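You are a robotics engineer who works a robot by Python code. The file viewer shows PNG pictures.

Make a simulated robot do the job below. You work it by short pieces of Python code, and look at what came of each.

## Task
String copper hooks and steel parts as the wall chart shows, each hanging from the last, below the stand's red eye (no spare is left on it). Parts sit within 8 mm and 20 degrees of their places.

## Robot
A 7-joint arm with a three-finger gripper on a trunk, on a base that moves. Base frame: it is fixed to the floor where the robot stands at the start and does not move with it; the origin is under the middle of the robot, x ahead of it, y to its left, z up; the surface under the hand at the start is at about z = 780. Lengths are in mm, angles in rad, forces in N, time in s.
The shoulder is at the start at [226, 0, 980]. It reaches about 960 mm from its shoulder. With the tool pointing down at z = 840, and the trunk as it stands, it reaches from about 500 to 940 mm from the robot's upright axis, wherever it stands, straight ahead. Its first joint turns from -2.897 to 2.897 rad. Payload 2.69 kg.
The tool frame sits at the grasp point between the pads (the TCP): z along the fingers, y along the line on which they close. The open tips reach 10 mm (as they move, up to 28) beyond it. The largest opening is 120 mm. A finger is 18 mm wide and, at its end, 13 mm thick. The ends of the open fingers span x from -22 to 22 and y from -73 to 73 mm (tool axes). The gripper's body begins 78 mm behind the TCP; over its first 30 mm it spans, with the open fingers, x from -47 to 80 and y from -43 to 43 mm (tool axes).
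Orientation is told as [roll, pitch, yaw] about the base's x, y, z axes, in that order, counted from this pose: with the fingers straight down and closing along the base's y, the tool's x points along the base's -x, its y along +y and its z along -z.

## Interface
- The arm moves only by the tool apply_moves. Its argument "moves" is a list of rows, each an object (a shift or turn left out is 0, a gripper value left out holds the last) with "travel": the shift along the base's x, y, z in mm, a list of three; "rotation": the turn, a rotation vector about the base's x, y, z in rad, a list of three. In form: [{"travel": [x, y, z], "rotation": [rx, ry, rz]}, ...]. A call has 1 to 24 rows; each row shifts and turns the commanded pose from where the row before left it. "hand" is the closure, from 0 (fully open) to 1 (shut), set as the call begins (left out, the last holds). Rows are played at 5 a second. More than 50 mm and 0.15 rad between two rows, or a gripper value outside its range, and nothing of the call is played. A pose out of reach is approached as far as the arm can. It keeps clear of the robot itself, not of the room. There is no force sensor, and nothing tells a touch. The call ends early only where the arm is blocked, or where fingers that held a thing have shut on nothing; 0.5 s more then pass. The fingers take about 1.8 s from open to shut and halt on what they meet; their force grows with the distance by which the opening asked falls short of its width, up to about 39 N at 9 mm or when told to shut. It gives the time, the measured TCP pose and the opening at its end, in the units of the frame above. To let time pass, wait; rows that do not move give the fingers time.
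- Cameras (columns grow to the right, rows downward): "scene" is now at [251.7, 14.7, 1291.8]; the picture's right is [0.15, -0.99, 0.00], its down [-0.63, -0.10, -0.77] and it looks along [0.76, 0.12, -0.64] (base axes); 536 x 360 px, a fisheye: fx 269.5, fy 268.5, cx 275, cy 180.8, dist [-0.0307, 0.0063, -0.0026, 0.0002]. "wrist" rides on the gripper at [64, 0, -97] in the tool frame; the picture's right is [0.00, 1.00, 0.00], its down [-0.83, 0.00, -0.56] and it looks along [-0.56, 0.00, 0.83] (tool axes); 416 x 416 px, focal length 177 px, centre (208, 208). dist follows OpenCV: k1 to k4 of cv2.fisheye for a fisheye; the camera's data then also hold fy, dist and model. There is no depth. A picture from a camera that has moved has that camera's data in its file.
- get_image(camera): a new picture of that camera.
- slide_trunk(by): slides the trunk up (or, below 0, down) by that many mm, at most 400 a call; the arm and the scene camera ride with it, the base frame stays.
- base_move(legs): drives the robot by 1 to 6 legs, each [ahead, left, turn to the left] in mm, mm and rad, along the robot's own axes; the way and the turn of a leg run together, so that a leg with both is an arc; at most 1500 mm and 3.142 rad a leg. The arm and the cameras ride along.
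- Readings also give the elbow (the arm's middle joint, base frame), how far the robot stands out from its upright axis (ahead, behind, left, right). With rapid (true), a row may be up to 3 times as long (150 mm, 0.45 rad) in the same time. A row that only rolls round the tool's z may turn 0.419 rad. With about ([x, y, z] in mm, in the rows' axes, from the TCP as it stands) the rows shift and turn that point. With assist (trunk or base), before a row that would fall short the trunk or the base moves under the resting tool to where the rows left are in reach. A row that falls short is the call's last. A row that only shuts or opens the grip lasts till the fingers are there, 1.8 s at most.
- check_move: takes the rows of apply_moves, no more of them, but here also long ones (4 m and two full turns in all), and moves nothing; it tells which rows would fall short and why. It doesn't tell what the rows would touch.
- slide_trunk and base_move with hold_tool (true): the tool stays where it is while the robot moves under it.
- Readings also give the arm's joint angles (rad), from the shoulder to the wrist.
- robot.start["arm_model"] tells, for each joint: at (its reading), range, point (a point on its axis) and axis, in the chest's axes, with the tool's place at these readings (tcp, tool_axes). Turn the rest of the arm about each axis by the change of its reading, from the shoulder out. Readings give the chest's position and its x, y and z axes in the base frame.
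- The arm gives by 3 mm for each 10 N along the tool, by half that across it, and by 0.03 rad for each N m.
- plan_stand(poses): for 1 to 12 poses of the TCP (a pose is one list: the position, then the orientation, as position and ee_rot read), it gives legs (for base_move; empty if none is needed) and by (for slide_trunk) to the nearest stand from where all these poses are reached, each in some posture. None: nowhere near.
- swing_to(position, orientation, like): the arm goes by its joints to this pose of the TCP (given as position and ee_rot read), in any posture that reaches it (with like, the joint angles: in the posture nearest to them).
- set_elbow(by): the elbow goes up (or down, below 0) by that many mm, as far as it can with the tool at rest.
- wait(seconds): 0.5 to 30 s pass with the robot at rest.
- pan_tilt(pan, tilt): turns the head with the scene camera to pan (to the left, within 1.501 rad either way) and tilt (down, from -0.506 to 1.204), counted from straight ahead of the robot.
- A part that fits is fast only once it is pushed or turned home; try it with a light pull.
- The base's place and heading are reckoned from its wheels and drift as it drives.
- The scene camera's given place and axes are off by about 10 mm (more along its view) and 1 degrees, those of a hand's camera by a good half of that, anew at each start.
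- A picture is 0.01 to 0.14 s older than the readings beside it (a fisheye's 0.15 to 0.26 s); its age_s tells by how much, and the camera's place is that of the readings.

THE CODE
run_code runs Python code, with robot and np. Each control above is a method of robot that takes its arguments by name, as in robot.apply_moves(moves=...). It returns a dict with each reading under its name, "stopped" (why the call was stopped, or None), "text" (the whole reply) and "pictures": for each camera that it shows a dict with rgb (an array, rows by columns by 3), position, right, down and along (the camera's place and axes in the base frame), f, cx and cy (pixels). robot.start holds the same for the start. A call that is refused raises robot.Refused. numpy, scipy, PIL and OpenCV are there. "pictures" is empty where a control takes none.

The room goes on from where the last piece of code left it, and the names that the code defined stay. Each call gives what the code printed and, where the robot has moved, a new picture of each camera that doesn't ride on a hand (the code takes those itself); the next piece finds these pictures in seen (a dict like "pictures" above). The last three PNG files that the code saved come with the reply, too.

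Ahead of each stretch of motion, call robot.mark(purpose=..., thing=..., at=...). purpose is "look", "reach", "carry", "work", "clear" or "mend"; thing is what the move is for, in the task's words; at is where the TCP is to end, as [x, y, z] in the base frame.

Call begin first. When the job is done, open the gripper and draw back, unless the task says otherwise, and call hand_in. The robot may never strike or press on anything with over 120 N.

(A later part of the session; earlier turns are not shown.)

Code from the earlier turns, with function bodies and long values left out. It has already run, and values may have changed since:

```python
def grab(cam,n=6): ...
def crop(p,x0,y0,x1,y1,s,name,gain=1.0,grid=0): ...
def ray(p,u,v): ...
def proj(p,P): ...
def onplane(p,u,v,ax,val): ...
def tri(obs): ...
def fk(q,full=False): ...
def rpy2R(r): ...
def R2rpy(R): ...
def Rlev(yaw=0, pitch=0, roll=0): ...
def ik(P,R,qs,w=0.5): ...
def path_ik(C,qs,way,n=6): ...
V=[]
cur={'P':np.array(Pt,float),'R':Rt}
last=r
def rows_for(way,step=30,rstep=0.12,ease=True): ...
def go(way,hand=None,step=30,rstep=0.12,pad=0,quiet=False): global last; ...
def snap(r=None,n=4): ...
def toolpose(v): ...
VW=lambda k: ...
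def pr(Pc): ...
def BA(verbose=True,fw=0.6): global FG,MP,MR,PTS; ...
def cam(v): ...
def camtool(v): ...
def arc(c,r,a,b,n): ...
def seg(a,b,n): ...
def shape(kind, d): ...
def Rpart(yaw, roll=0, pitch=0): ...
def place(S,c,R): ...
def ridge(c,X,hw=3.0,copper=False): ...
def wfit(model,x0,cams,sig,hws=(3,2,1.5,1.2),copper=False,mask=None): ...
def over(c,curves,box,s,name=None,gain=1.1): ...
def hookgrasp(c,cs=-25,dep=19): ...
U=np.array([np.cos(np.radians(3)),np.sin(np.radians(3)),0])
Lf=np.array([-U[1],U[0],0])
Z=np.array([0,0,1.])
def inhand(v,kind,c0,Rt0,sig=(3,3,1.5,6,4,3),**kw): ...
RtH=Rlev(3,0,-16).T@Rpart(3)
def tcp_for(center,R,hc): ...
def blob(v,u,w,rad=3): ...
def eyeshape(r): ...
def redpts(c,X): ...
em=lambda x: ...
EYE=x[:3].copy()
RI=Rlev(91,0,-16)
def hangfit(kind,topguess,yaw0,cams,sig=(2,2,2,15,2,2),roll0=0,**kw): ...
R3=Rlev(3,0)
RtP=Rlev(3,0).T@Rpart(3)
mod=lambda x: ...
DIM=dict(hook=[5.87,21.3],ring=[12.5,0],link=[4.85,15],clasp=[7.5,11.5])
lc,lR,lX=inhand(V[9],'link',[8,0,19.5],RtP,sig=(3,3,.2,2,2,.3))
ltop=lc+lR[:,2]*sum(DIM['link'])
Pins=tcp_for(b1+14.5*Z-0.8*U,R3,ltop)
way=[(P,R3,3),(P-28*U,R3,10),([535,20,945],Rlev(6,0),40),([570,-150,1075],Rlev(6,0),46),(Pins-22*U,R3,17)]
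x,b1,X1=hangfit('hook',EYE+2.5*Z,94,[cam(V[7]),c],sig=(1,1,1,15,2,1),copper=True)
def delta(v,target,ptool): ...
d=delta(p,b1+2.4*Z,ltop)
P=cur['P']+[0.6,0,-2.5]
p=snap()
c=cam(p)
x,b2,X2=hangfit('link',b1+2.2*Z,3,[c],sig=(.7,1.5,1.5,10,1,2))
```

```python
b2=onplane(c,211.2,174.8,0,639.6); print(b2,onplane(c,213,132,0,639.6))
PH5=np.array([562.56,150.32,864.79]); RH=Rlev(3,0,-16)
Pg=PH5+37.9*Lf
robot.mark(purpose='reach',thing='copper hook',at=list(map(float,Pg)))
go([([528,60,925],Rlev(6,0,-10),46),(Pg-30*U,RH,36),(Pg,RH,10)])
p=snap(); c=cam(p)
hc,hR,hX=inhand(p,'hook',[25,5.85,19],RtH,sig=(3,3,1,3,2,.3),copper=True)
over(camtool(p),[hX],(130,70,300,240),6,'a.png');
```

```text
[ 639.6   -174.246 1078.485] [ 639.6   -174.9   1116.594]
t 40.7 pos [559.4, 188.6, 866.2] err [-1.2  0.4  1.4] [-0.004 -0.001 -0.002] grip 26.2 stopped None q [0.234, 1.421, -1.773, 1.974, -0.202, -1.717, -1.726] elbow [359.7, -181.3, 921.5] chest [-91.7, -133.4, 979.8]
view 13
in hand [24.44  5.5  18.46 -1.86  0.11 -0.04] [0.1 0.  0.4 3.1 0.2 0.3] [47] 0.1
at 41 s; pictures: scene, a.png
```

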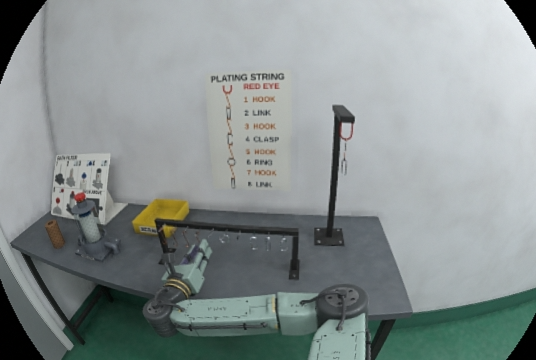

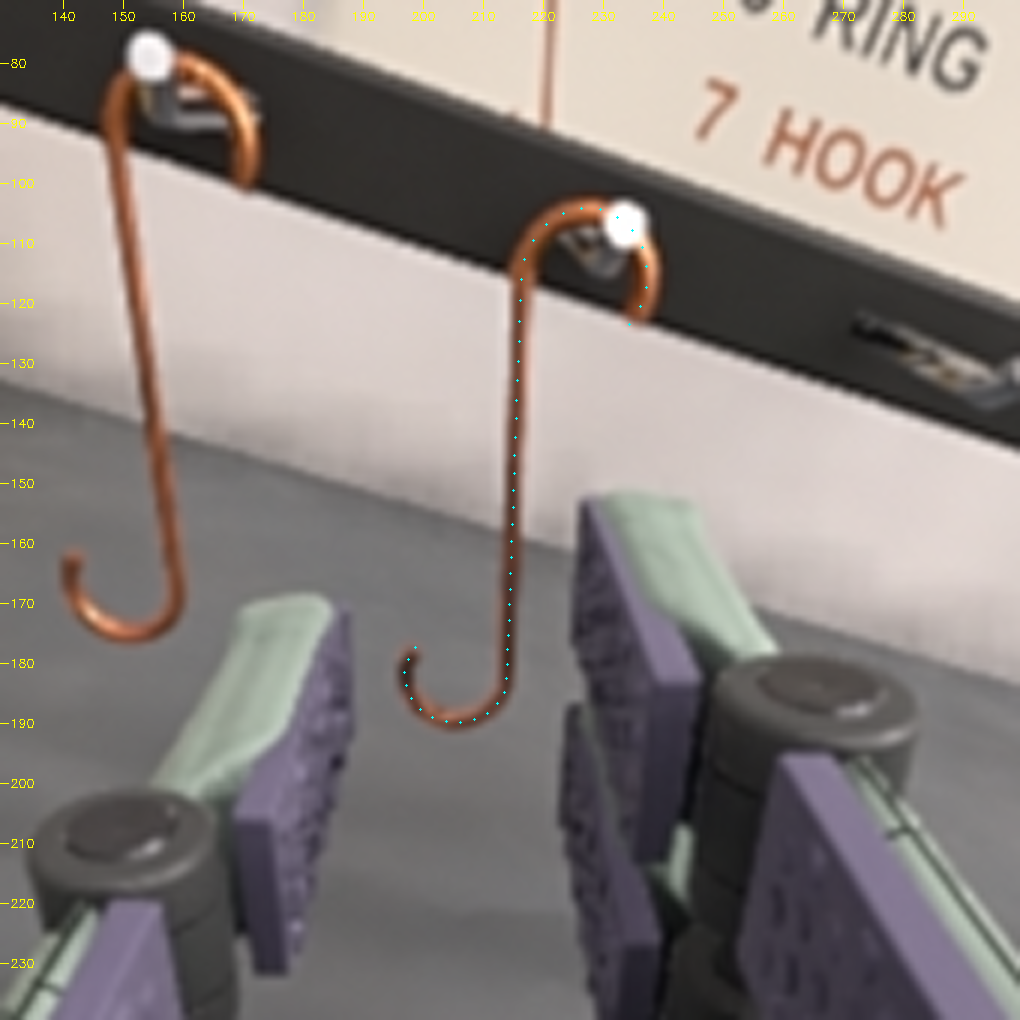

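```python
go([],hand=0.92,pad=1)
p=snap()
hc,hR,hX=inhand(p,'hook',[25,5.85,19],RtH,sig=(3,3,1,3,2,.5),copper=True)
assert 11.5<last['grip_width']<14.5
top=hc+hR[:,2]*DIM['hook'][1]; print(top)
P1=tcp_for(b2+9.5*Z,RI,top); print(P1)
P=cur['P']+6*Z
robot.mark(purpose='carry',thing='copper hook',at=list(map(float,P1-13*Z)))
way=[(P,RH,3),(P-34*U,RH,12),([525,100,925],Rlev(12,0,-16),45),([560,-140,1025],Rlev(50,0,-16),46),(P1-24*U,RI,30)]
go(way,rstep=0.13)
p=snap(); c=cam(p)
hc,hR,hX=inhand(p,'hook',[25,5.85,19],RtH,sig=(3,3,1,3,2,.5),copper=True)
x,bb,X2=hangfit('link',[639.6,-174.6,1117.5],3,[c],sig=(1.5,1.5,1.5,10,1,1))
over(c,[X2],(180,30,330,200),7,'a.png');
Sx=grab('scene',8); crop(Sx,325,130,375,205,14,'b.png',1.1,10);
```

```text
t 41.9 pos [559.4, 188.4, 866.5] err [-1.2  0.2  1.7] [-0.002 -0.     0.001] grip 13.2 stopped None q [0.234, 1.421, -1.773, 1.974, -0.202, -1.717, -1.726] elbow [359.7, -181.3, 921.5] chest [-91.6, -133.4, 979.8]
view 14
in hand [24.48  5.44 18.45 -0.4  -1.47 -0.04] [0.1 0.1 0.4 2.6 0.2 0.5] [46] 0.18
[45.103 10.778 18.44 ]
[ 641.993 -192.648 1041.658]
t 46.4 pos [617.2, -194.7, 1043.2] err [-0.8 -0.8  1.5] [-0.    -0.002  0.002] grip 13.2 stopped None q [0.873, 1.621, -1.433, 0.845, -0.047, 1.616, -1.714] elbow [266.6, -386.0, 996.8] chest [-92.0, -133.3, 972.3]
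view 15
in hand [23.6   5.35 21.    1.97 -1.56 -0.08] [0.1 0.1 0.5 3.1 0.2 0.5] [47] 0.19
link top [ 639.1 -175.  1116.4    1.2   -0.3   -0.2] [0.3 0.9 0.2 0.6 1.  0.4] [42] 0.13 bottom [ 639.3 -175.2 1076.7]
at 46 s; pictures: scene, a.png, b.png
```

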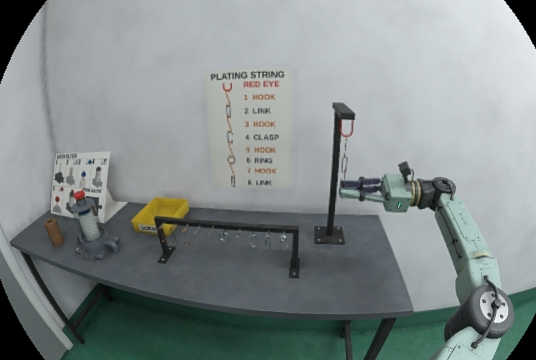

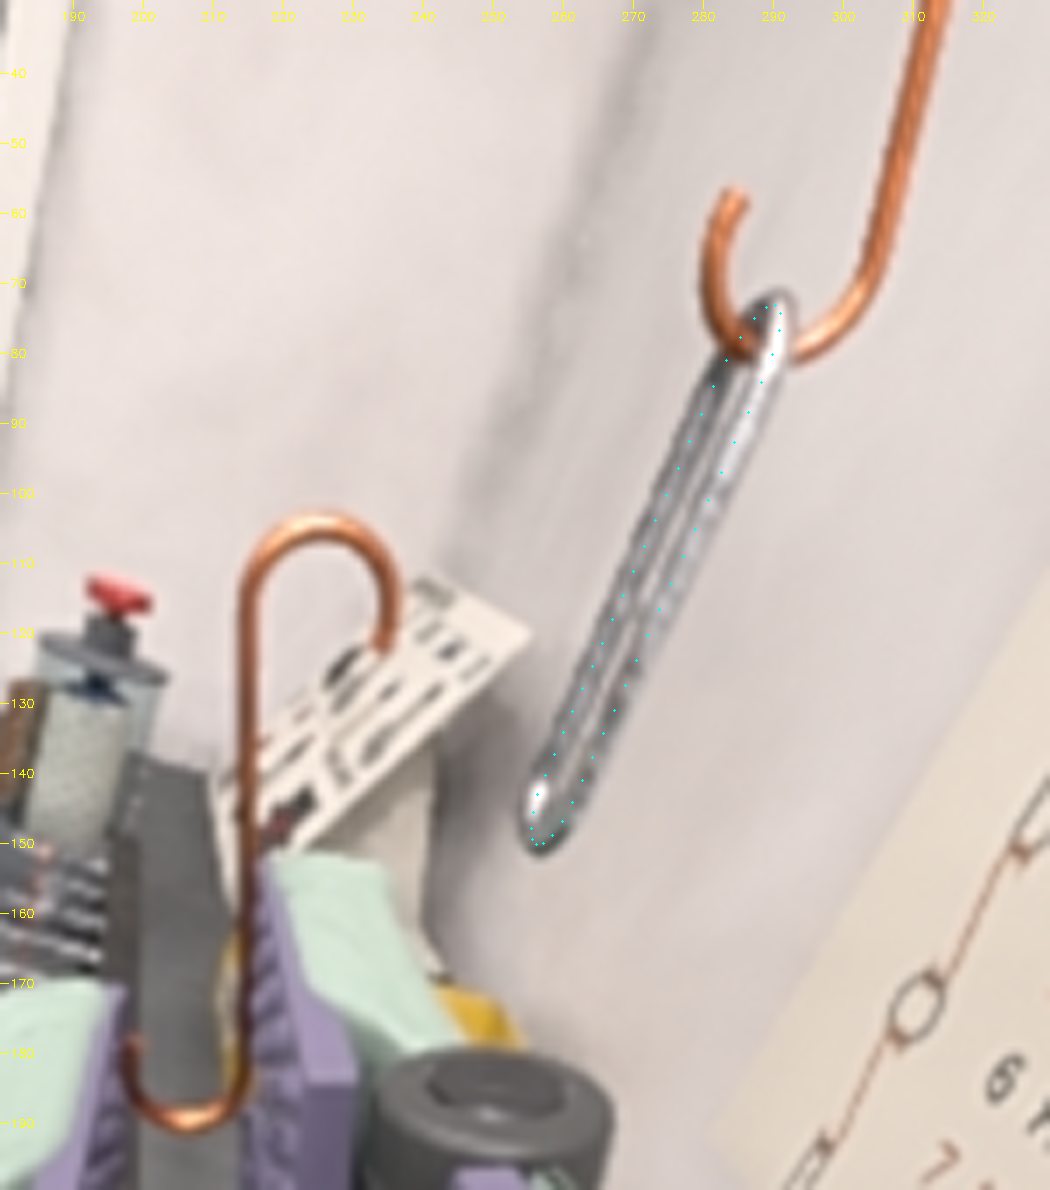

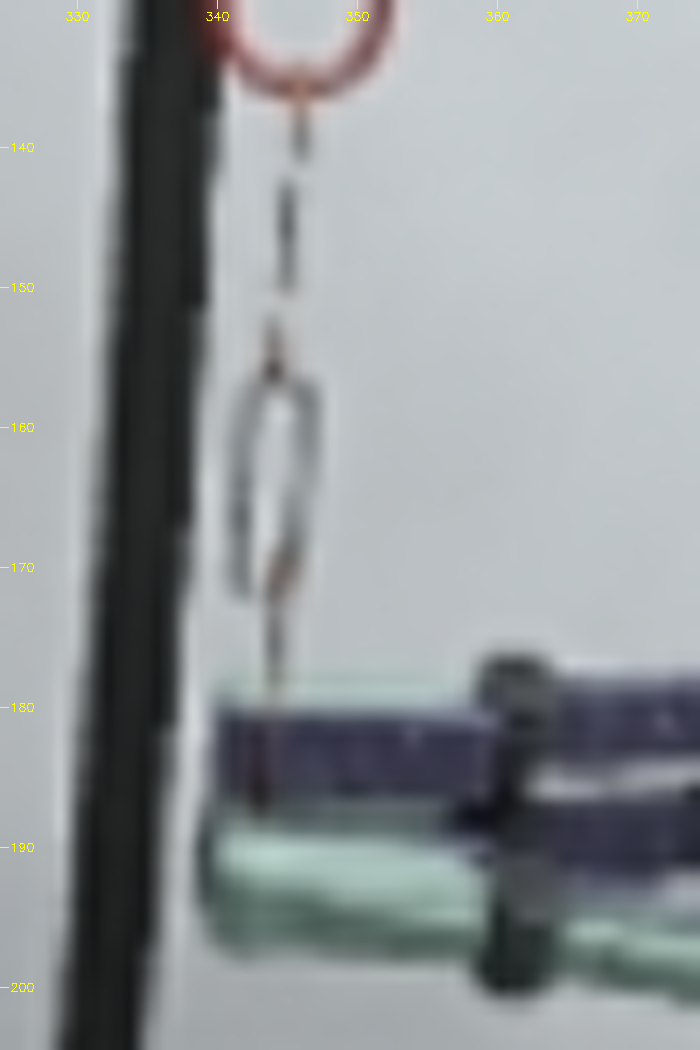

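```python
top=np.array([44.8,10.75,19.5])
d=delta(p,bb+9.5*Z,top); print(d); d[1]=0.2
P=cur['P']+d
go([(P-[14,0,0],RI,10),(P,RI,7),(P-9*Z,RI,4.5)])
p=snap(); c=cam(p)
crop(c,180,10,300,200,7,'a.png',1.1,10)
Sx=grab('scene',8); crop(Sx,325,130,375,205,14,'b.png',1.1,10);
```

```text
[24.296 -0.556 -2.557]
t 47.8 pos [643.1, -193.8, 1030.6] err [ 0.8 -0.1  0.5] [-0.001  0.    -0.002] grip 13.2 stopped None q [0.763, 1.602, -1.44, 0.656, -0.072, 1.695, -1.745] elbow [292.6, -356.3, 997.2] chest [-90.7, -133.5, 979.7]
view 16
at 48 s; pictures: scene, a.png, b.png
```

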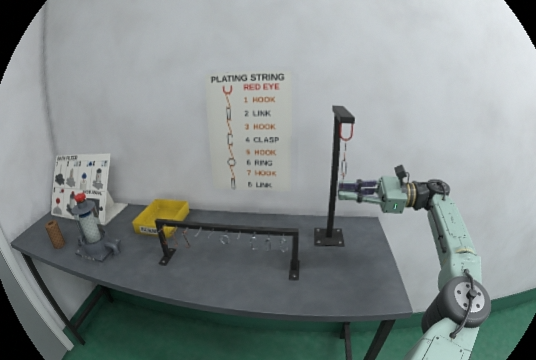

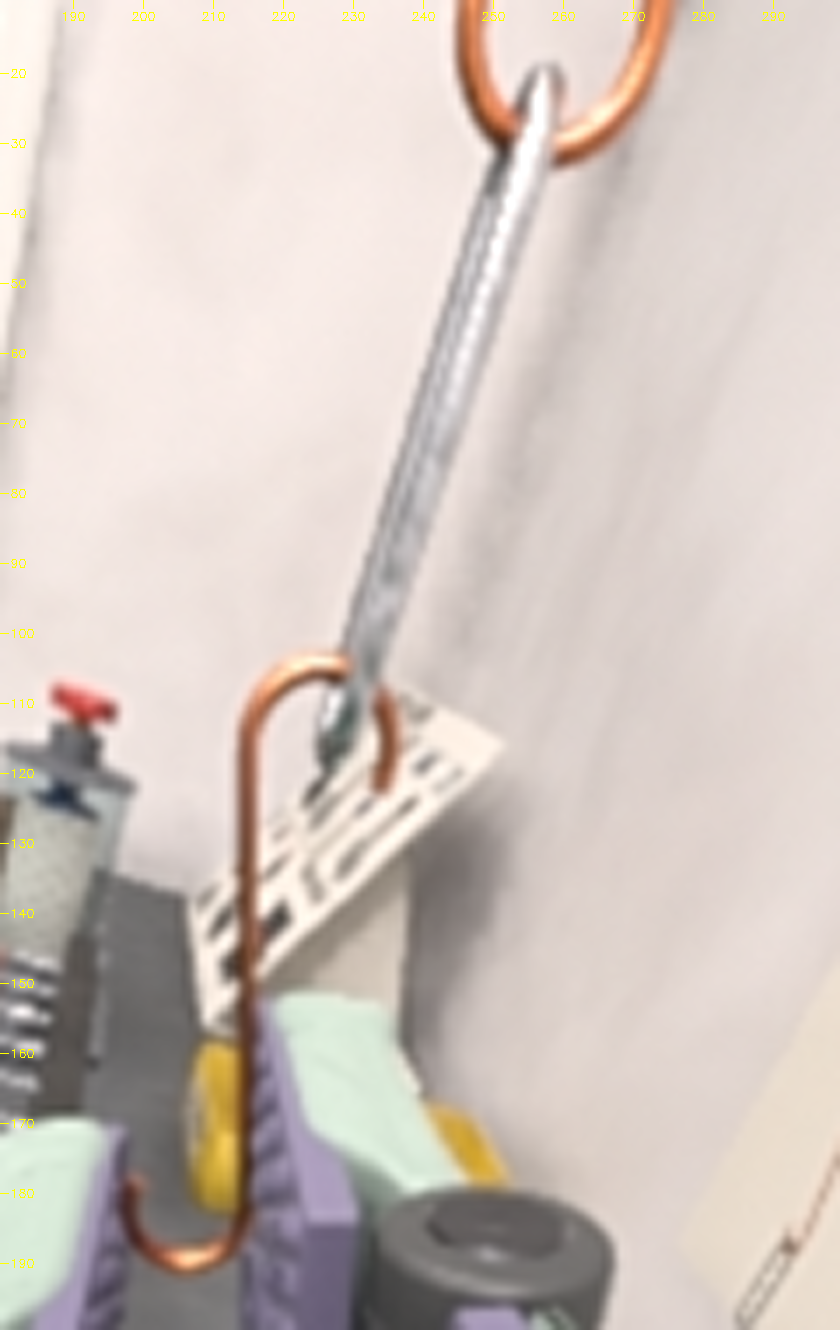

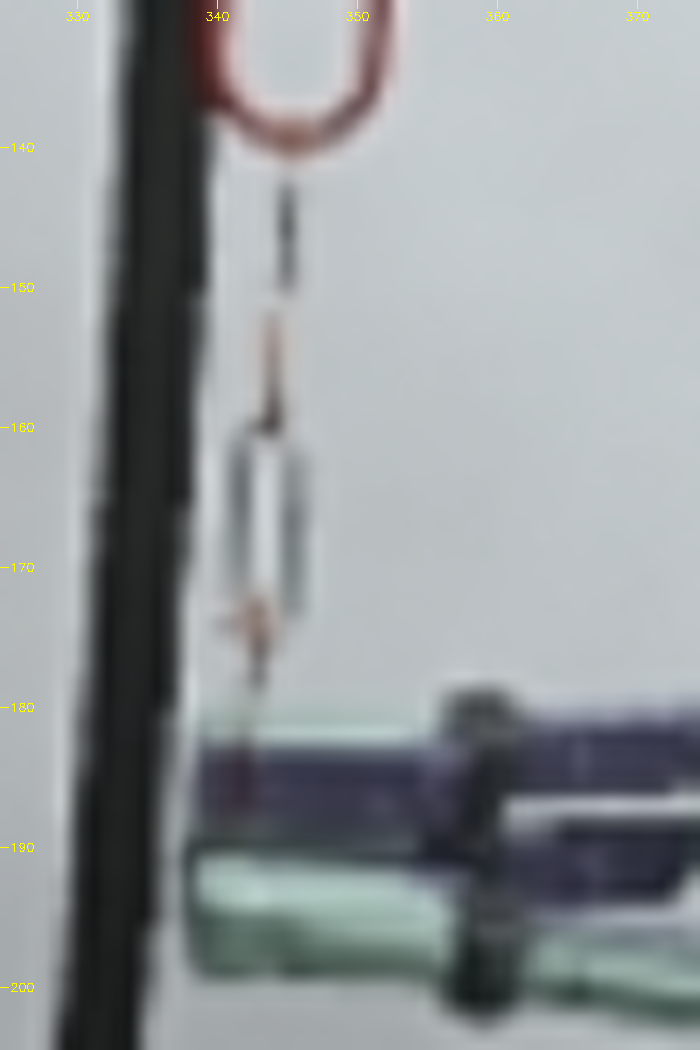

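```python
P=cur['P']+[0.4,-0.6,-3.4]
go([(P,RI,4)])
robot.mark(purpose='clear',thing='copper hook',at=list(map(float,P+[-16,-34,0])))
go([],hand=0.78,pad=1)
go([(P-20*RI[:,2],RI,10),(P+[-16,-34,0],Rlev(78,0,-8),20)])
p=snap(); c=cam(p)
x,b3,X3=hangfit('hook',bb+2.1*Z,93,[c],sig=(1.5,.7,1.5,15,2,.7),copper=True)
over(c,[X3],(140,20,300,200),6,'a.png');
```

```text
t 48.5 pos [642.1, -195.2, 1027.7] err [-0.6 -0.9  1. ] [-0.    -0.002  0.   ] grip 13.2 stopped None q [0.763, 1.597, -1.44, 0.653, -0.075, 1.696, -1.749] elbow [295.5, -353.6, 994.4] chest [-91.0, -133.5, 979.8]
t 49.1 pos [642.0, -195.2, 1028.0] err [-0.7 -0.9  1.3] [-0.    -0.002  0.   ] grip 25.9 stopped None q [0.763, 1.597, -1.44, 0.654, -0.075, 1.696, -1.749] elbow [295.5, -353.6, 994.4] chest [-90.9, -133.5, 979.7]
t 50.8 pos [625.8, -229.0, 1028.8] err [-0.9 -0.7  2.1] [ 0.001 -0.     0.002] grip 25.9 stopped None q [1.045, 1.58, -1.445, 1.054, -0.079, 1.358, -1.593] elbow [218.9, -430.5, 990.5] chest [-90.8, -133.5, 979.7]
view 17
hook top [ 639.5 -175.4 1078.8   94.    -1.1   -4. ] [0.2 0.7 0.2 2.8 0.4 1. ] [43] 0.15 bottom [ 640.3 -171.5 1024.6]
at 51 s; pictures: scene, a.png
```

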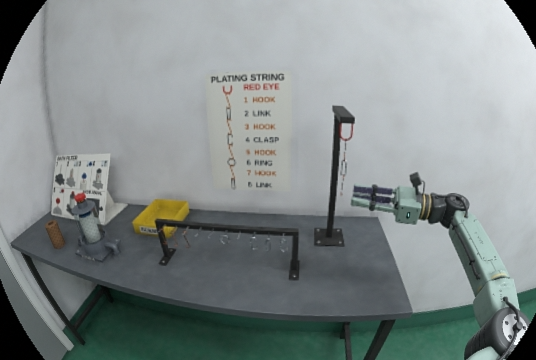

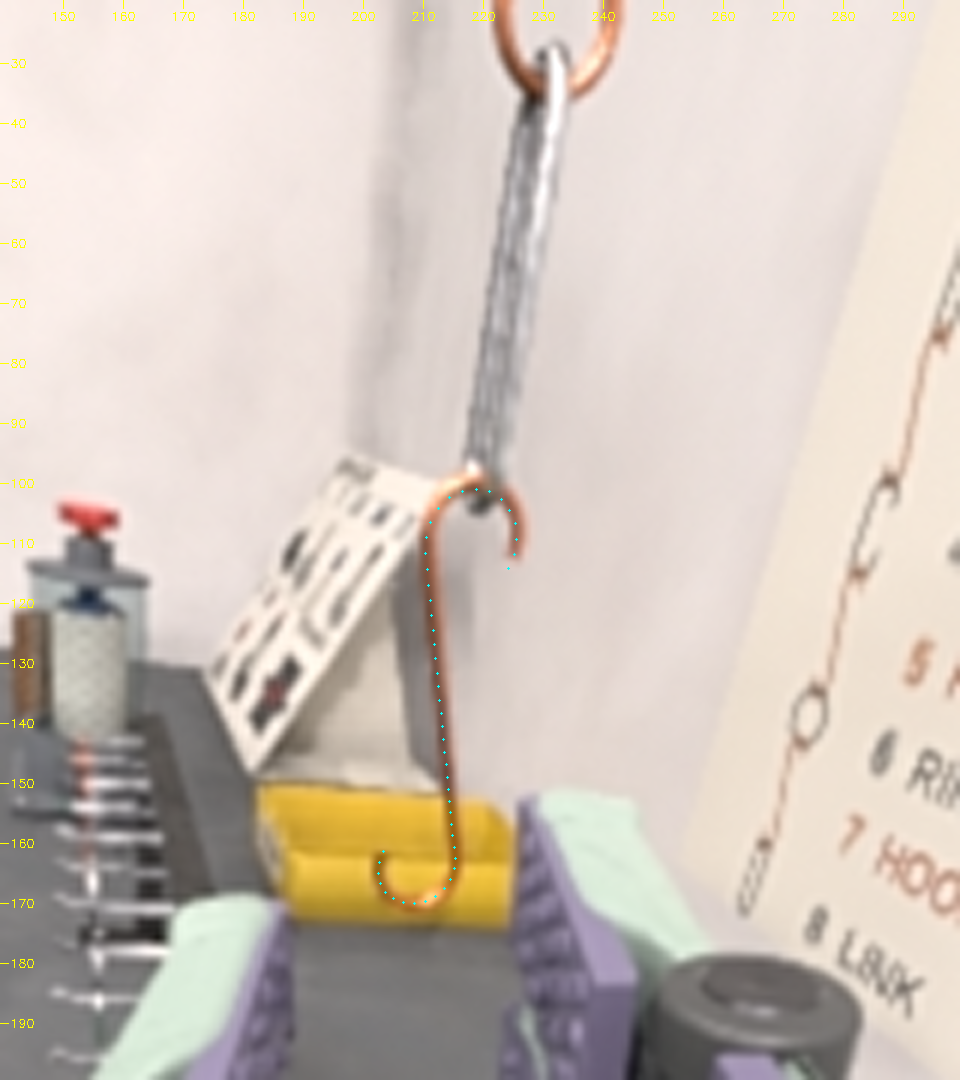

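```python
RC=Rlev(3,0,-4.5); cC=np.array([586.8,37.2,899.9]); Pg=cC-19*U-0.8*Z
robot.mark(purpose='reach',thing='steel clasp',at=list(map(float,Pg)))
go([([548,-170,1000],Rlev(35,0,-5),45),([528,-10,915],Rlev(8,0,-4.5),46),(Pg-30*U,RC,25),(Pg,RC,10)],rstep=0.14)
p=snap(); c=cam(p)
RtC=RC.T@Rpart(3,-4.5)
cc,cR,cX=inhand(p,'clasp',[0,0,19.5],RtC,sig=(3,3,.5,2,2,.3))
over(camtool(p),[cX],(130,110,300,260),7,'a.png');
```

```text
t 54.3 pos [569.3, 34.2, 901.4] err [ 1.5 -2.   2.3] [-0.001 -0.001 -0.002] grip 25.9 stopped None q [0.71, 1.389, -1.724, 2.262, -0.239, -1.518, -1.649] elbow [299.4, -335.9, 911.7] chest [-92.2, -134.1, 978.2]
view 18
in hand [ 0.12  0.57 16.33 -0.04 -1.82  0.01] [0.3 0.1 0.6 1.9 0.5 0.3] [37] 0.21
at 54 s; pictures: scene, a.png
```

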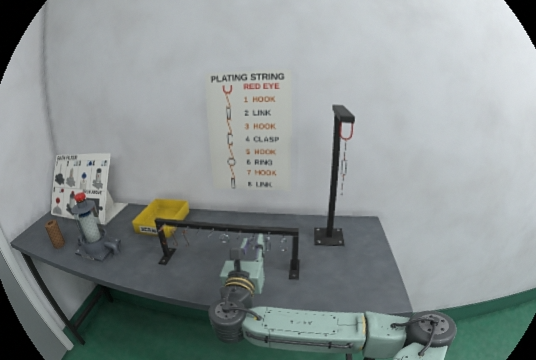

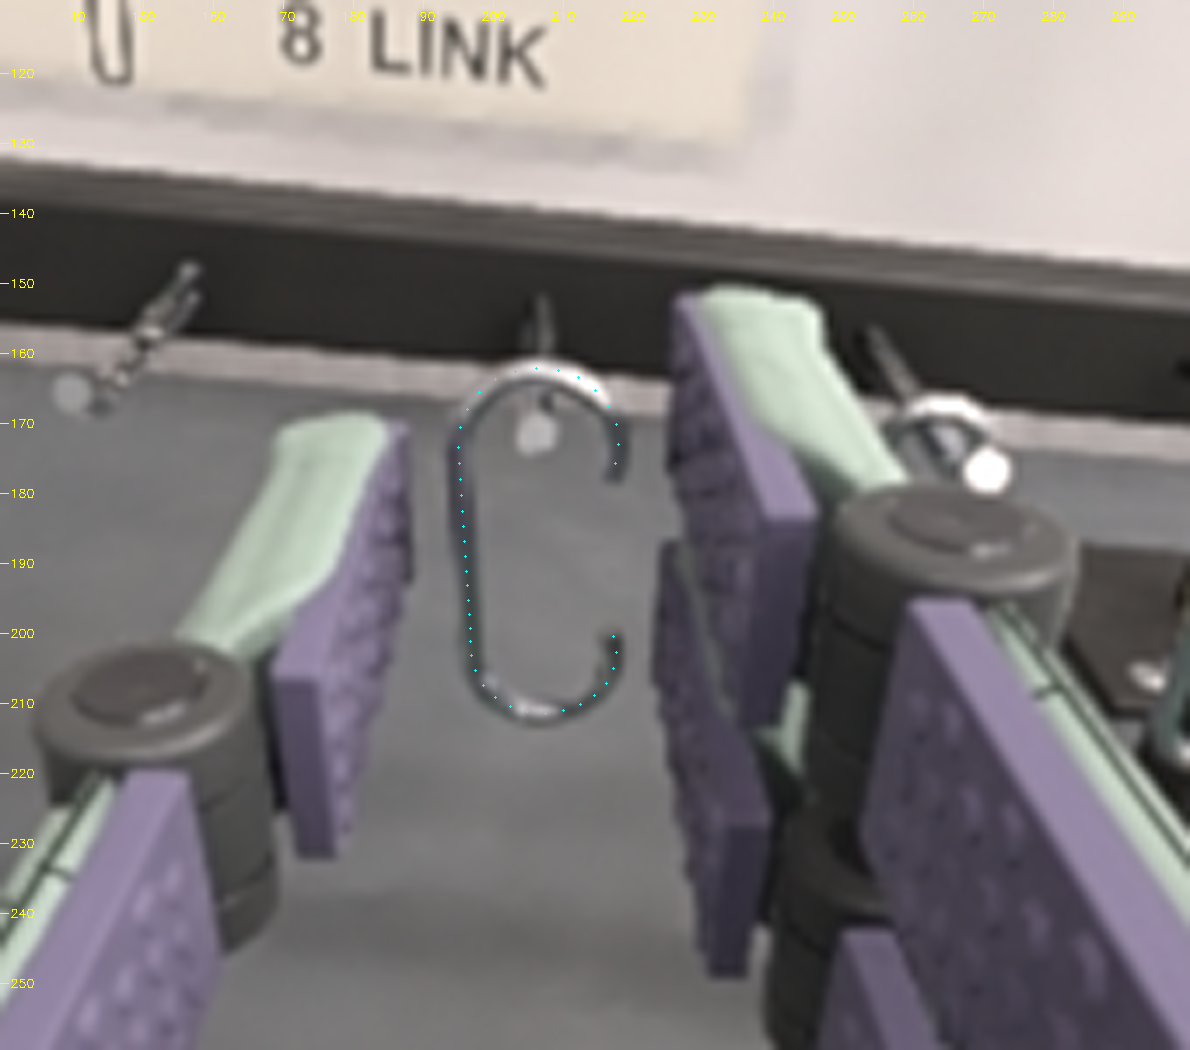

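```python
ct=camtool(p)
for z in (2,3,4,5): a,b=onplane(ct,139,165.7,2,z),onplane(ct,270.5,176.7,2,z); print(z,np.linalg.norm(a-b),(a+b)/2)
go([],hand=0.888,pad=1)
p=snap()
cc,cR,cX=inhand(p,'clasp',[0,0,17.5],RtC,sig=(3,3,.2,2,2,.3))
over(camtool(p),[cX],(130,110,300,260),5,'b.png')
assert 15.5<last['grip_width']<19
ctop=cc+cR[:,2]*sum(DIM['clasp']); print(ctop)
b3=np.array([640.0,-174.7,1025.2]); RC2=Rlev(3,0,-3)
Pins=tcp_for(b3+14*Z-0.5*U,RC2,ctop); print(Pins)
P=cur['P']+6*Z
robot.mark(purpose='carry',thing='steel clasp',at=list(map(float,Pins-12*Z)))
go([(P,RC,3),(P-30*U,RC,10),([542,-15,945],Rlev(5,0,-4),35),([575,-155,1010],Rlev(5,0,-3),42),(Pins-22*U,RC2,17)])
p=snap(); c=cam(p)
x,b3,X3=hangfit('hook',[639.5,-174.7,1079.3],93,[cam(V[17]),c],sig=(1.5,1.5,1.5,15,2,1),copper=True)
over(c,[X3],(150,20,270,230),6,'a.png');
```

```text
2 74.69400452878668 [18.748 -0.058  2.   ]
3 75.48050098728298 [18.343 -0.065  3.   ]
4 76.26699744577928 [17.938 -0.073  4.   ]
5 77.05349390427558 [17.533 -0.08   5.   ]
t 55.1 pos [569.1, 35.6, 900.7] err [ 1.3 -0.6  1.6] [ 0.001 -0.001  0.001] grip 17.1 stopped None q [0.71, 1.389, -1.724, 2.265, -0.239, -1.518, -1.649] elbow [298.8, -339.1, 907.4] chest [-92.2, -134.1, 978.2]
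view 19
in hand [-0.17  0.17 17.41 -0.21 -0.67  0.05] [0.2 0.1 0.2 1.8 0.4 0.3] [36] 0.19
[18.827 -0.049 17.434]
[ 622.145 -176.672 1020.401]
t 58.6 pos [600.3, -178.6, 1022.5] err [ 0.1 -0.8  2.1] [-0. -0.  0.] grip 17.1 stopped None q [1.302, 1.58, -1.447, 2.281, 0.154, -0.937, -1.733] elbow [139.0, -468.8, 983.7] chest [-92.3, -134.1, 978.2]
view 20
hook top [ 639.3 -176.4 1078.9   92.2    0.1   -0.1] [0.1 0.1 0.2 0.6 0.2 0.1] [40, 45] 0.16 bottom [ 639.2 -176.3 1024.5]
at 59 s; pictures: scene, b.png, a.png
```

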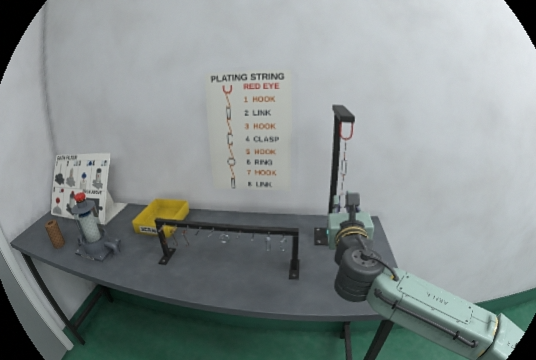

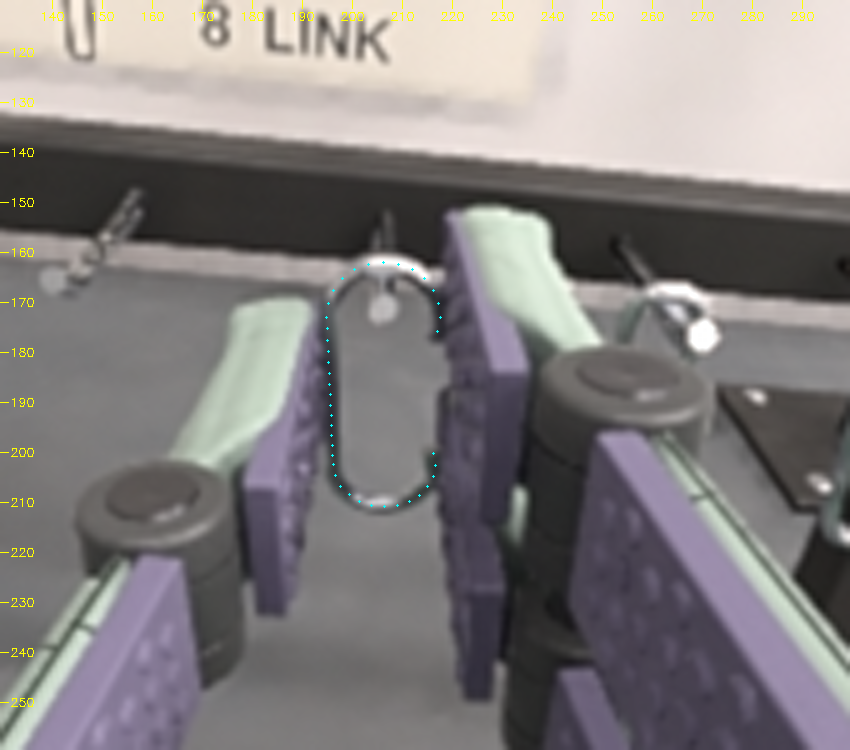

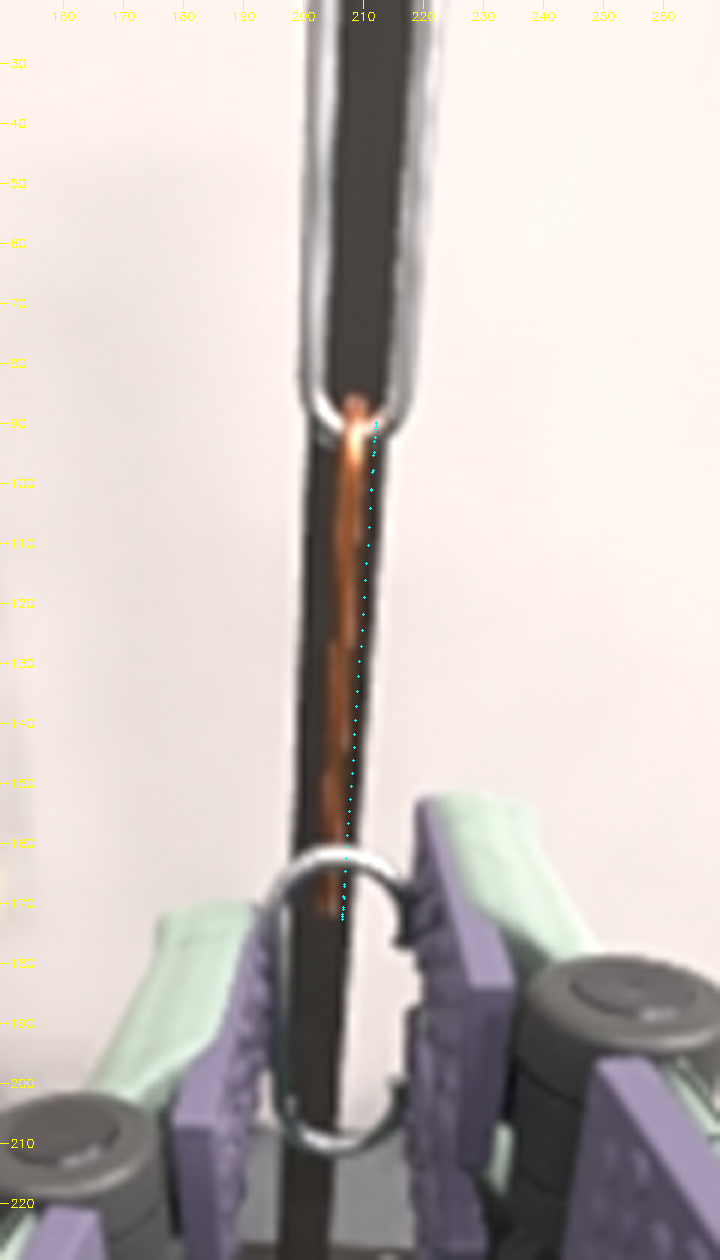

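```python
c17=cam(V[17])
t3,e=tri([(c17,218.8,99.5),(c,208.8,86.7)]); print(t3,e)
b3,e=tri([(c17,208.3,170.3),(c,204.0,170.7)]); print(b3,e)
b3v=onplane(c,204.0,170.7,0,b3[0]); print(b3v)
d=delta(p,b3v+13.7*Z-0.3*U,ctop); print(d)
P=cur['P']+d
go([(P-12*U,RC2,11),(P,RC2,6),(P-9*Z+0.2*U,RC2,4.5)])
p=snap(); c=cam(p)
crop(c,165,50,255,225,7,'a.png',1.2,10);
print(delta(p,b3v+2.3*Z,ctop))
```

```text
[ 639.033 -174.169 1079.974] [array([ 0.1, -0.6]), array([-0. ,  0.7])]
[ 639.874 -174.14  1025.434] [array([-0.,  0.]), array([-0. , -0.1])]
[ 639.874 -174.151 1025.388]
[21.949  2.128 -1.3  ]
t 60.0 pos [621.5, -175.5, 1011.3] err [-0.8  0.2  1.2] [-0.    -0.    -0.001] grip 17.1 stopped None q [1.253, 1.56, -1.471, 2.218, 0.117, -0.92, -1.731] elbow [157.2, -463.1, 978.3] chest [-92.2, -134.1, 978.2]
view 21
[ 0.262 -0.414 -1.788]
at 60 s; pictures: scene, a.png
```

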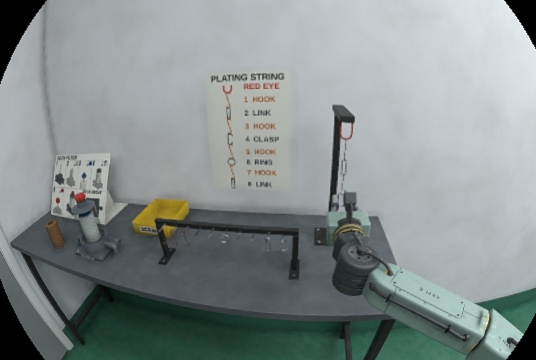

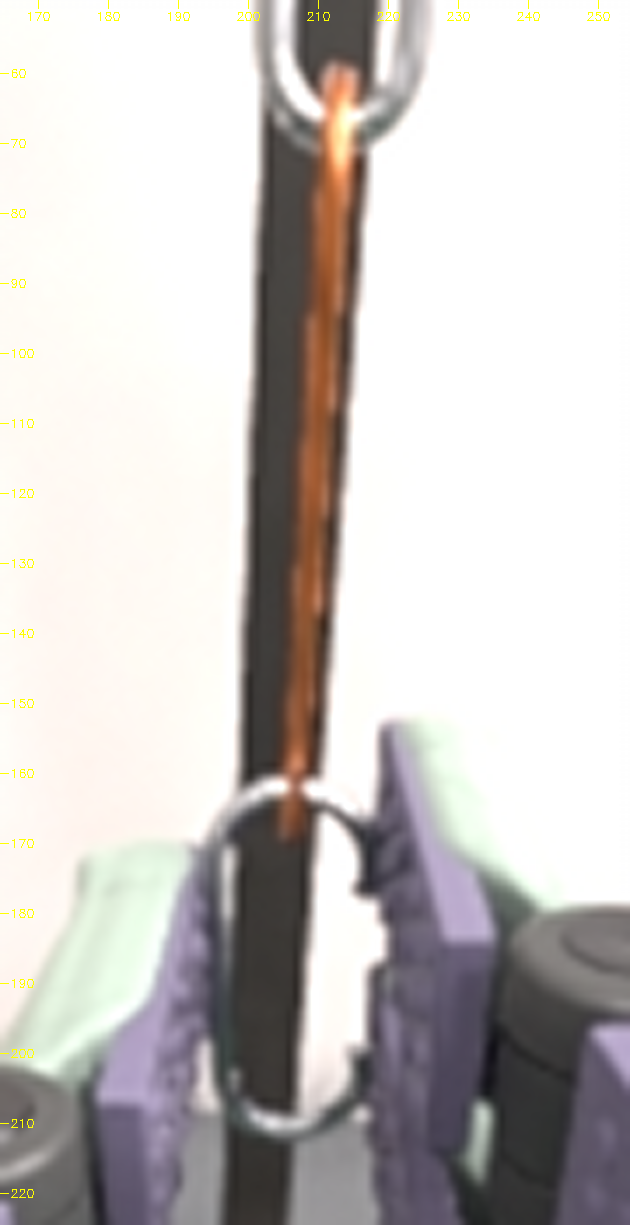

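```python
P=cur['P']+[0.3,-0.2,-1.8]
go([(P,RC2)])
robot.mark(purpose='clear',thing='steel clasp',at=list(map(float,P-45*U+14*Lf-12*Z)))
go([],hand=0.78,pad=1)
go([(P-22*U,RC2,11),(P-45*U+14*Lf-12*Z,RC2,16)])
p=snap(); c=cam(p)
x,b4,X4=hangfit('clasp',b3+2.2*Z,3,[c],sig=(.7,1.5,1.5,10,1,3))
over(c,[X4],(170,40,290,200),7,'a.png');
```

```text
t 60.6 pos [622.0, -175.4, 1010.9] err [-0.6  0.5  2.6] [-0.    -0.004 -0.004] grip 17.1 stopped None q [1.251, 1.555, -1.475, 2.217, 0.106, -0.918, -1.73] elbow [156.3, -464.6, 976.4] chest [-92.5, -134.1, 978.3]
t 61.2 pos [622.8, -177.1, 1010.0] err [ 0.2 -1.2  1.7] [-0.004  0.003 -0.002] grip 26.3 stopped None q [1.253, 1.559, -1.477, 2.217, 0.115, -0.918, -1.731] elbow [153.3, -461.5, 978.5] chest [-92.2, -134.1, 978.2]
t 62.6 pos [577.4, -165.2, 996.9] err [ 0.4 -0.9  0.6] [-0.001  0.004 -0.002] grip 26.0 stopped None q [1.314, 1.534, -1.496, 2.37, 0.082, -1.009, -1.719] elbow [135.6, -471.5, 969.2] chest [-92.2, -134.1, 978.2]
view 22
clasp top [ 640.2 -175.2 1028.1   10.2   -0.5   -1.9] [0.8 0.2 0.2 3.5 0.7 1.2] [22] 0.19 bottom [ 641.5 -175.3  990.1]
at 63 s; pictures: scene, a.png
```

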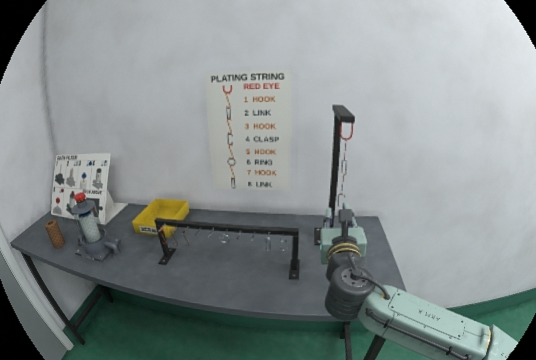

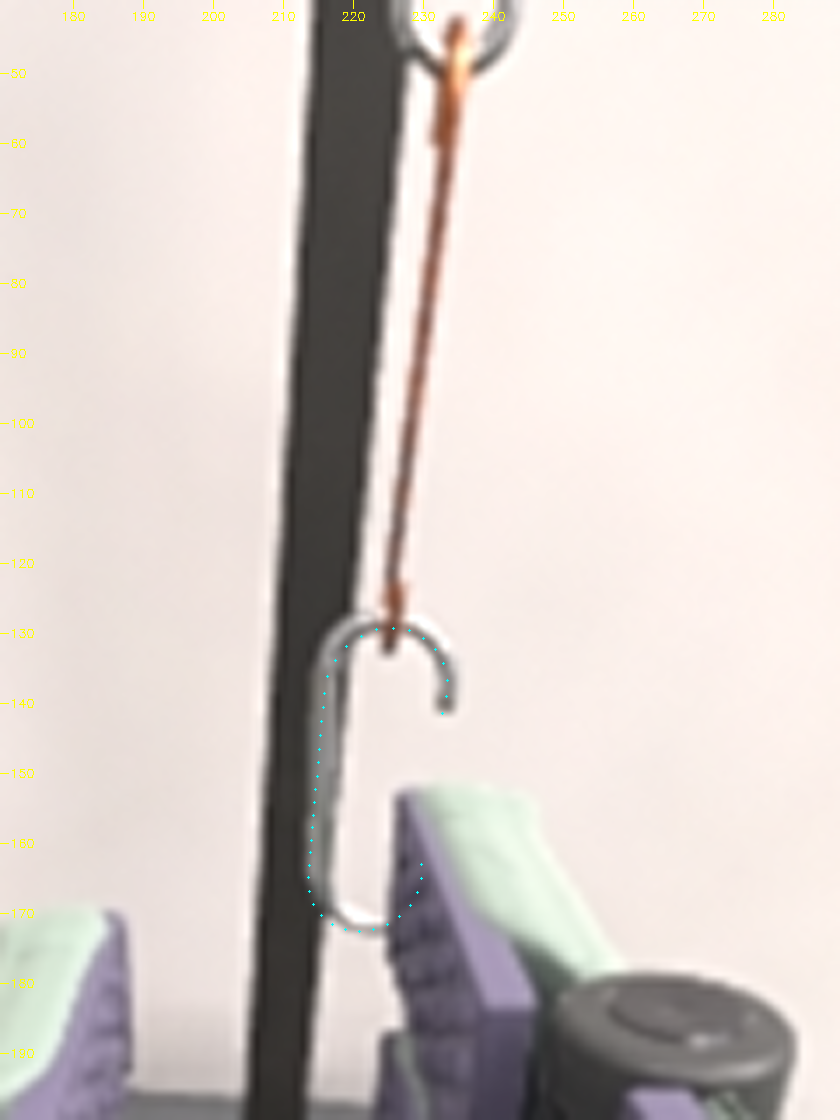

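```python
b4=onplane(c,222.3,171.5,0,639.8); print(b4,onplane(c,225.3,128.5,0,639.8))
Pg=PH5+75.6*Lf-0.5*Z
robot.mark(purpose='reach',thing='copper hook',at=list(map(float,Pg)))
go([([540,-45,965],Rlev(5,0,-7),44),([525,120,900],Rlev(5,0,-13),45),(Pg-30*U,RH,37),(Pg,RH,10)])
p=snap(); c=cam(p)
hc,hR,hX=inhand(p,'hook',[25,5.85,19],RtH,sig=(3,3,1,3,2,.3),copper=True)
over(camtool(p),[hX],(130,70,330,240),6,'a.png');
```

```text
[ 639.8   -176.442  991.885] [ 639.8   -174.742 1028.625]
t 65.9 pos [558.5, 224.9, 866.6] err [-0.1 -0.9  2.3] [-0.001 -0.002  0.003] grip 26.0 stopped None q [0.134, 1.388, -1.735, 1.883, -0.213, -1.721, -1.752] elbow [363.7, -145.2, 907.2] chest [-92.3, -134.1, 978.2]
view 23
in hand [25.07  4.58 17.72 -0.36 -0.02  0.  ] [0.1 0.  0.4 2.5 0.2 0.3] [46] 0.08
at 66 s; pictures: scene, a.png
```

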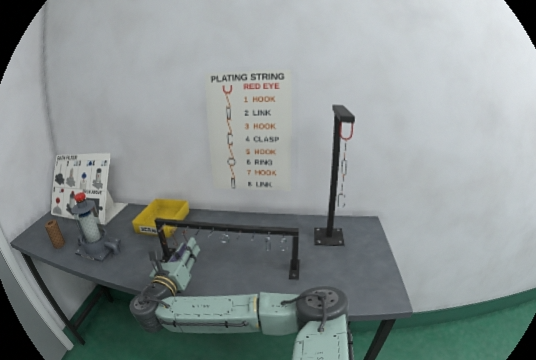

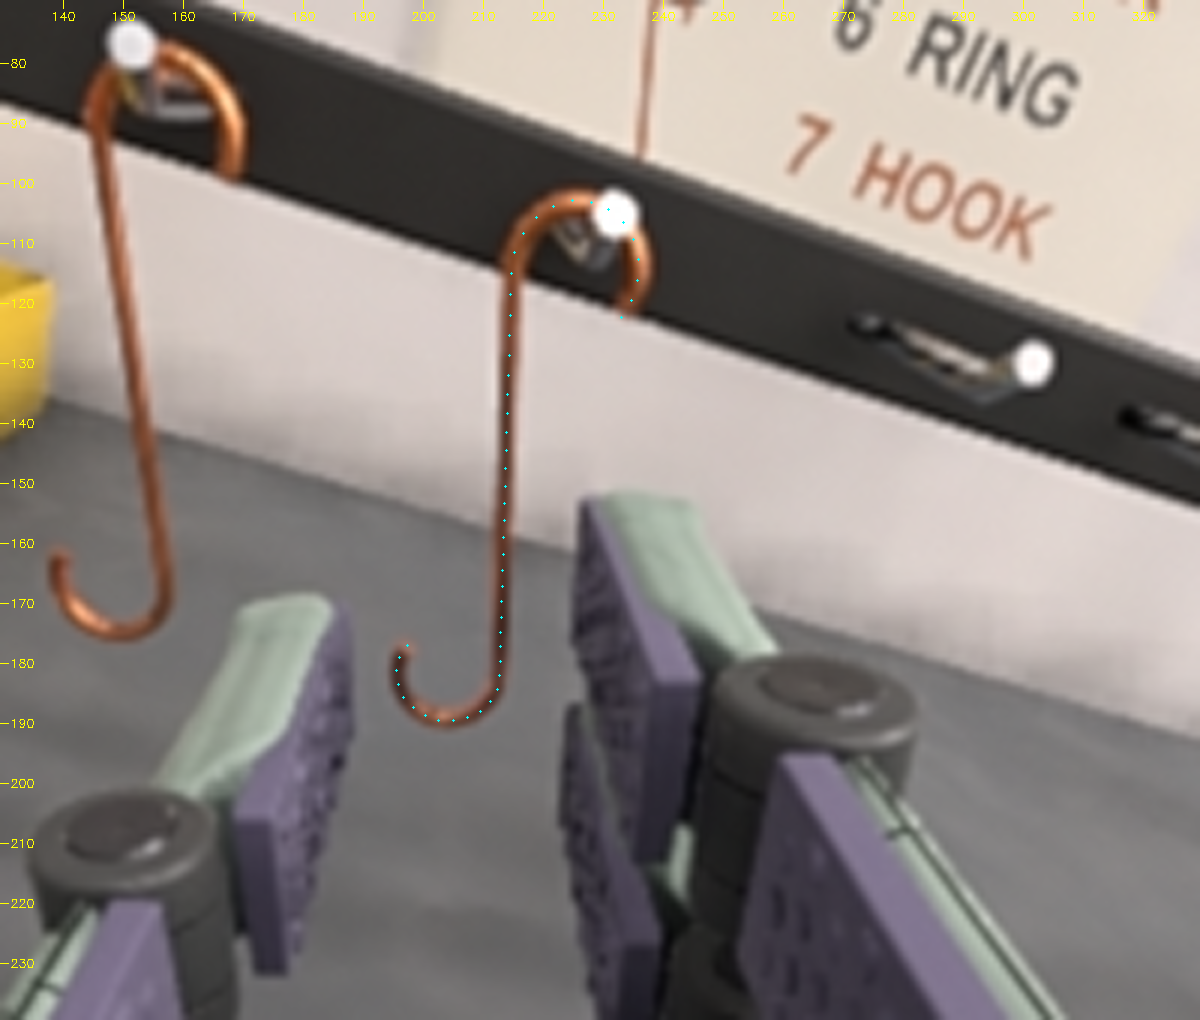

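```python
ct=camtool(p)
for z in (2,3,4,5): a,b=onplane(ct,151.3,76.8,2,z),onplane(ct,301.6,130,2,z); print(z,np.linalg.norm(a-b))
ct=camtool(V[2])
for z in (3,4,5,6): a,b=onplane(ct,155.8,76,2,z),onplane(ct,305.3,129.1,2,z); print('first',z,np.linalg.norm(a-b))
go([(cur['P']+1.1*Lf,RH)],hand=0.92,pad=2)
p=snap()
hc,hR,hX=inhand(p,'hook',[25,5.85,18.5],RtH,sig=(3,3,.3,3,2,.5),copper=True)
assert 11.5<last['grip_width']<14.5
top=hc+hR[:,2]*DIM['hook'][1]; print(top)
b4=np.array([639.6,-176.3,991.0])
P1=tcp_for(b4+9.5*Z,RI,top); print(P1)
P=cur['P']+6*Z
robot.mark(purpose='carry',thing='copper hook',at=list(map(float,P1-13*Z)))
way=[(P,RH,3),(P-34*U,RH,12),([522,110,925],Rlev(12,0,-16),45),([550,-135,965],Rlev(48,0,-16),43),(P1-24*U,RI,30)]
go(way,rstep=0.13)
p=snap(); c=cam(p)
x,bb,X4=hangfit('clasp',[639.6,-174.6,1028],3,[c],sig=(1.5,1,1.5,10,1,1),roll0=0)
over(c,[X4],(180,30,330,200),7,'a.png');
Sx=grab('scene',8); crop(Sx,320,165,370,240,14,'b.png',1.1,10);
```

```text
2 74.25354700529425
3 75.03540563128271
4 75.81726425727116
5 76.59912288325962
first 3 74.7275011658889
first 4 75.50615146961638
first 5 76.28480177334386
first 6 77.06345207707135
t 66.5 pos [558.4, 225.8, 866.1] err [-0.1 -1.1  1.8] [-0.    -0.003  0.001] grip 13.3 stopped None q [0.131, 1.388, -1.733, 1.88, -0.213, -1.723, -1.752] elbow [366.5, -144.4, 909.4] chest [-92.3, -134.1, 978.2]
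view 24
in hand [25.18  5.64 17.37 -0.71 -0.59  0.06] [0.1 0.1 0.4 2.7 0.2 0.5] [46] 0.21
[45.714 11.298 17.389]
[ 641.644 -193.656  953.443]
t 71.1 pos [616.8, -196.5, 954.6] err [-0.9 -1.6  1.2] [0.004 0.002 0.004] grip 13.3 stopped None q [0.885, 1.466, -1.429, 0.873, -0.166, 1.613, -1.808] elbow [263.6, -387.0, 946.9] chest [-92.2, -134.1, 978.4]
view 25
clasp top [ 640.6 -173.9 1027.7    3.4    0.3    0.5] [0.4 1.1 0.2 0.7 1.  0.4] [28] 0.33 bottom [ 640.3 -173.7  989.7]
at 71 s; pictures: scene, a.png, b.png
```

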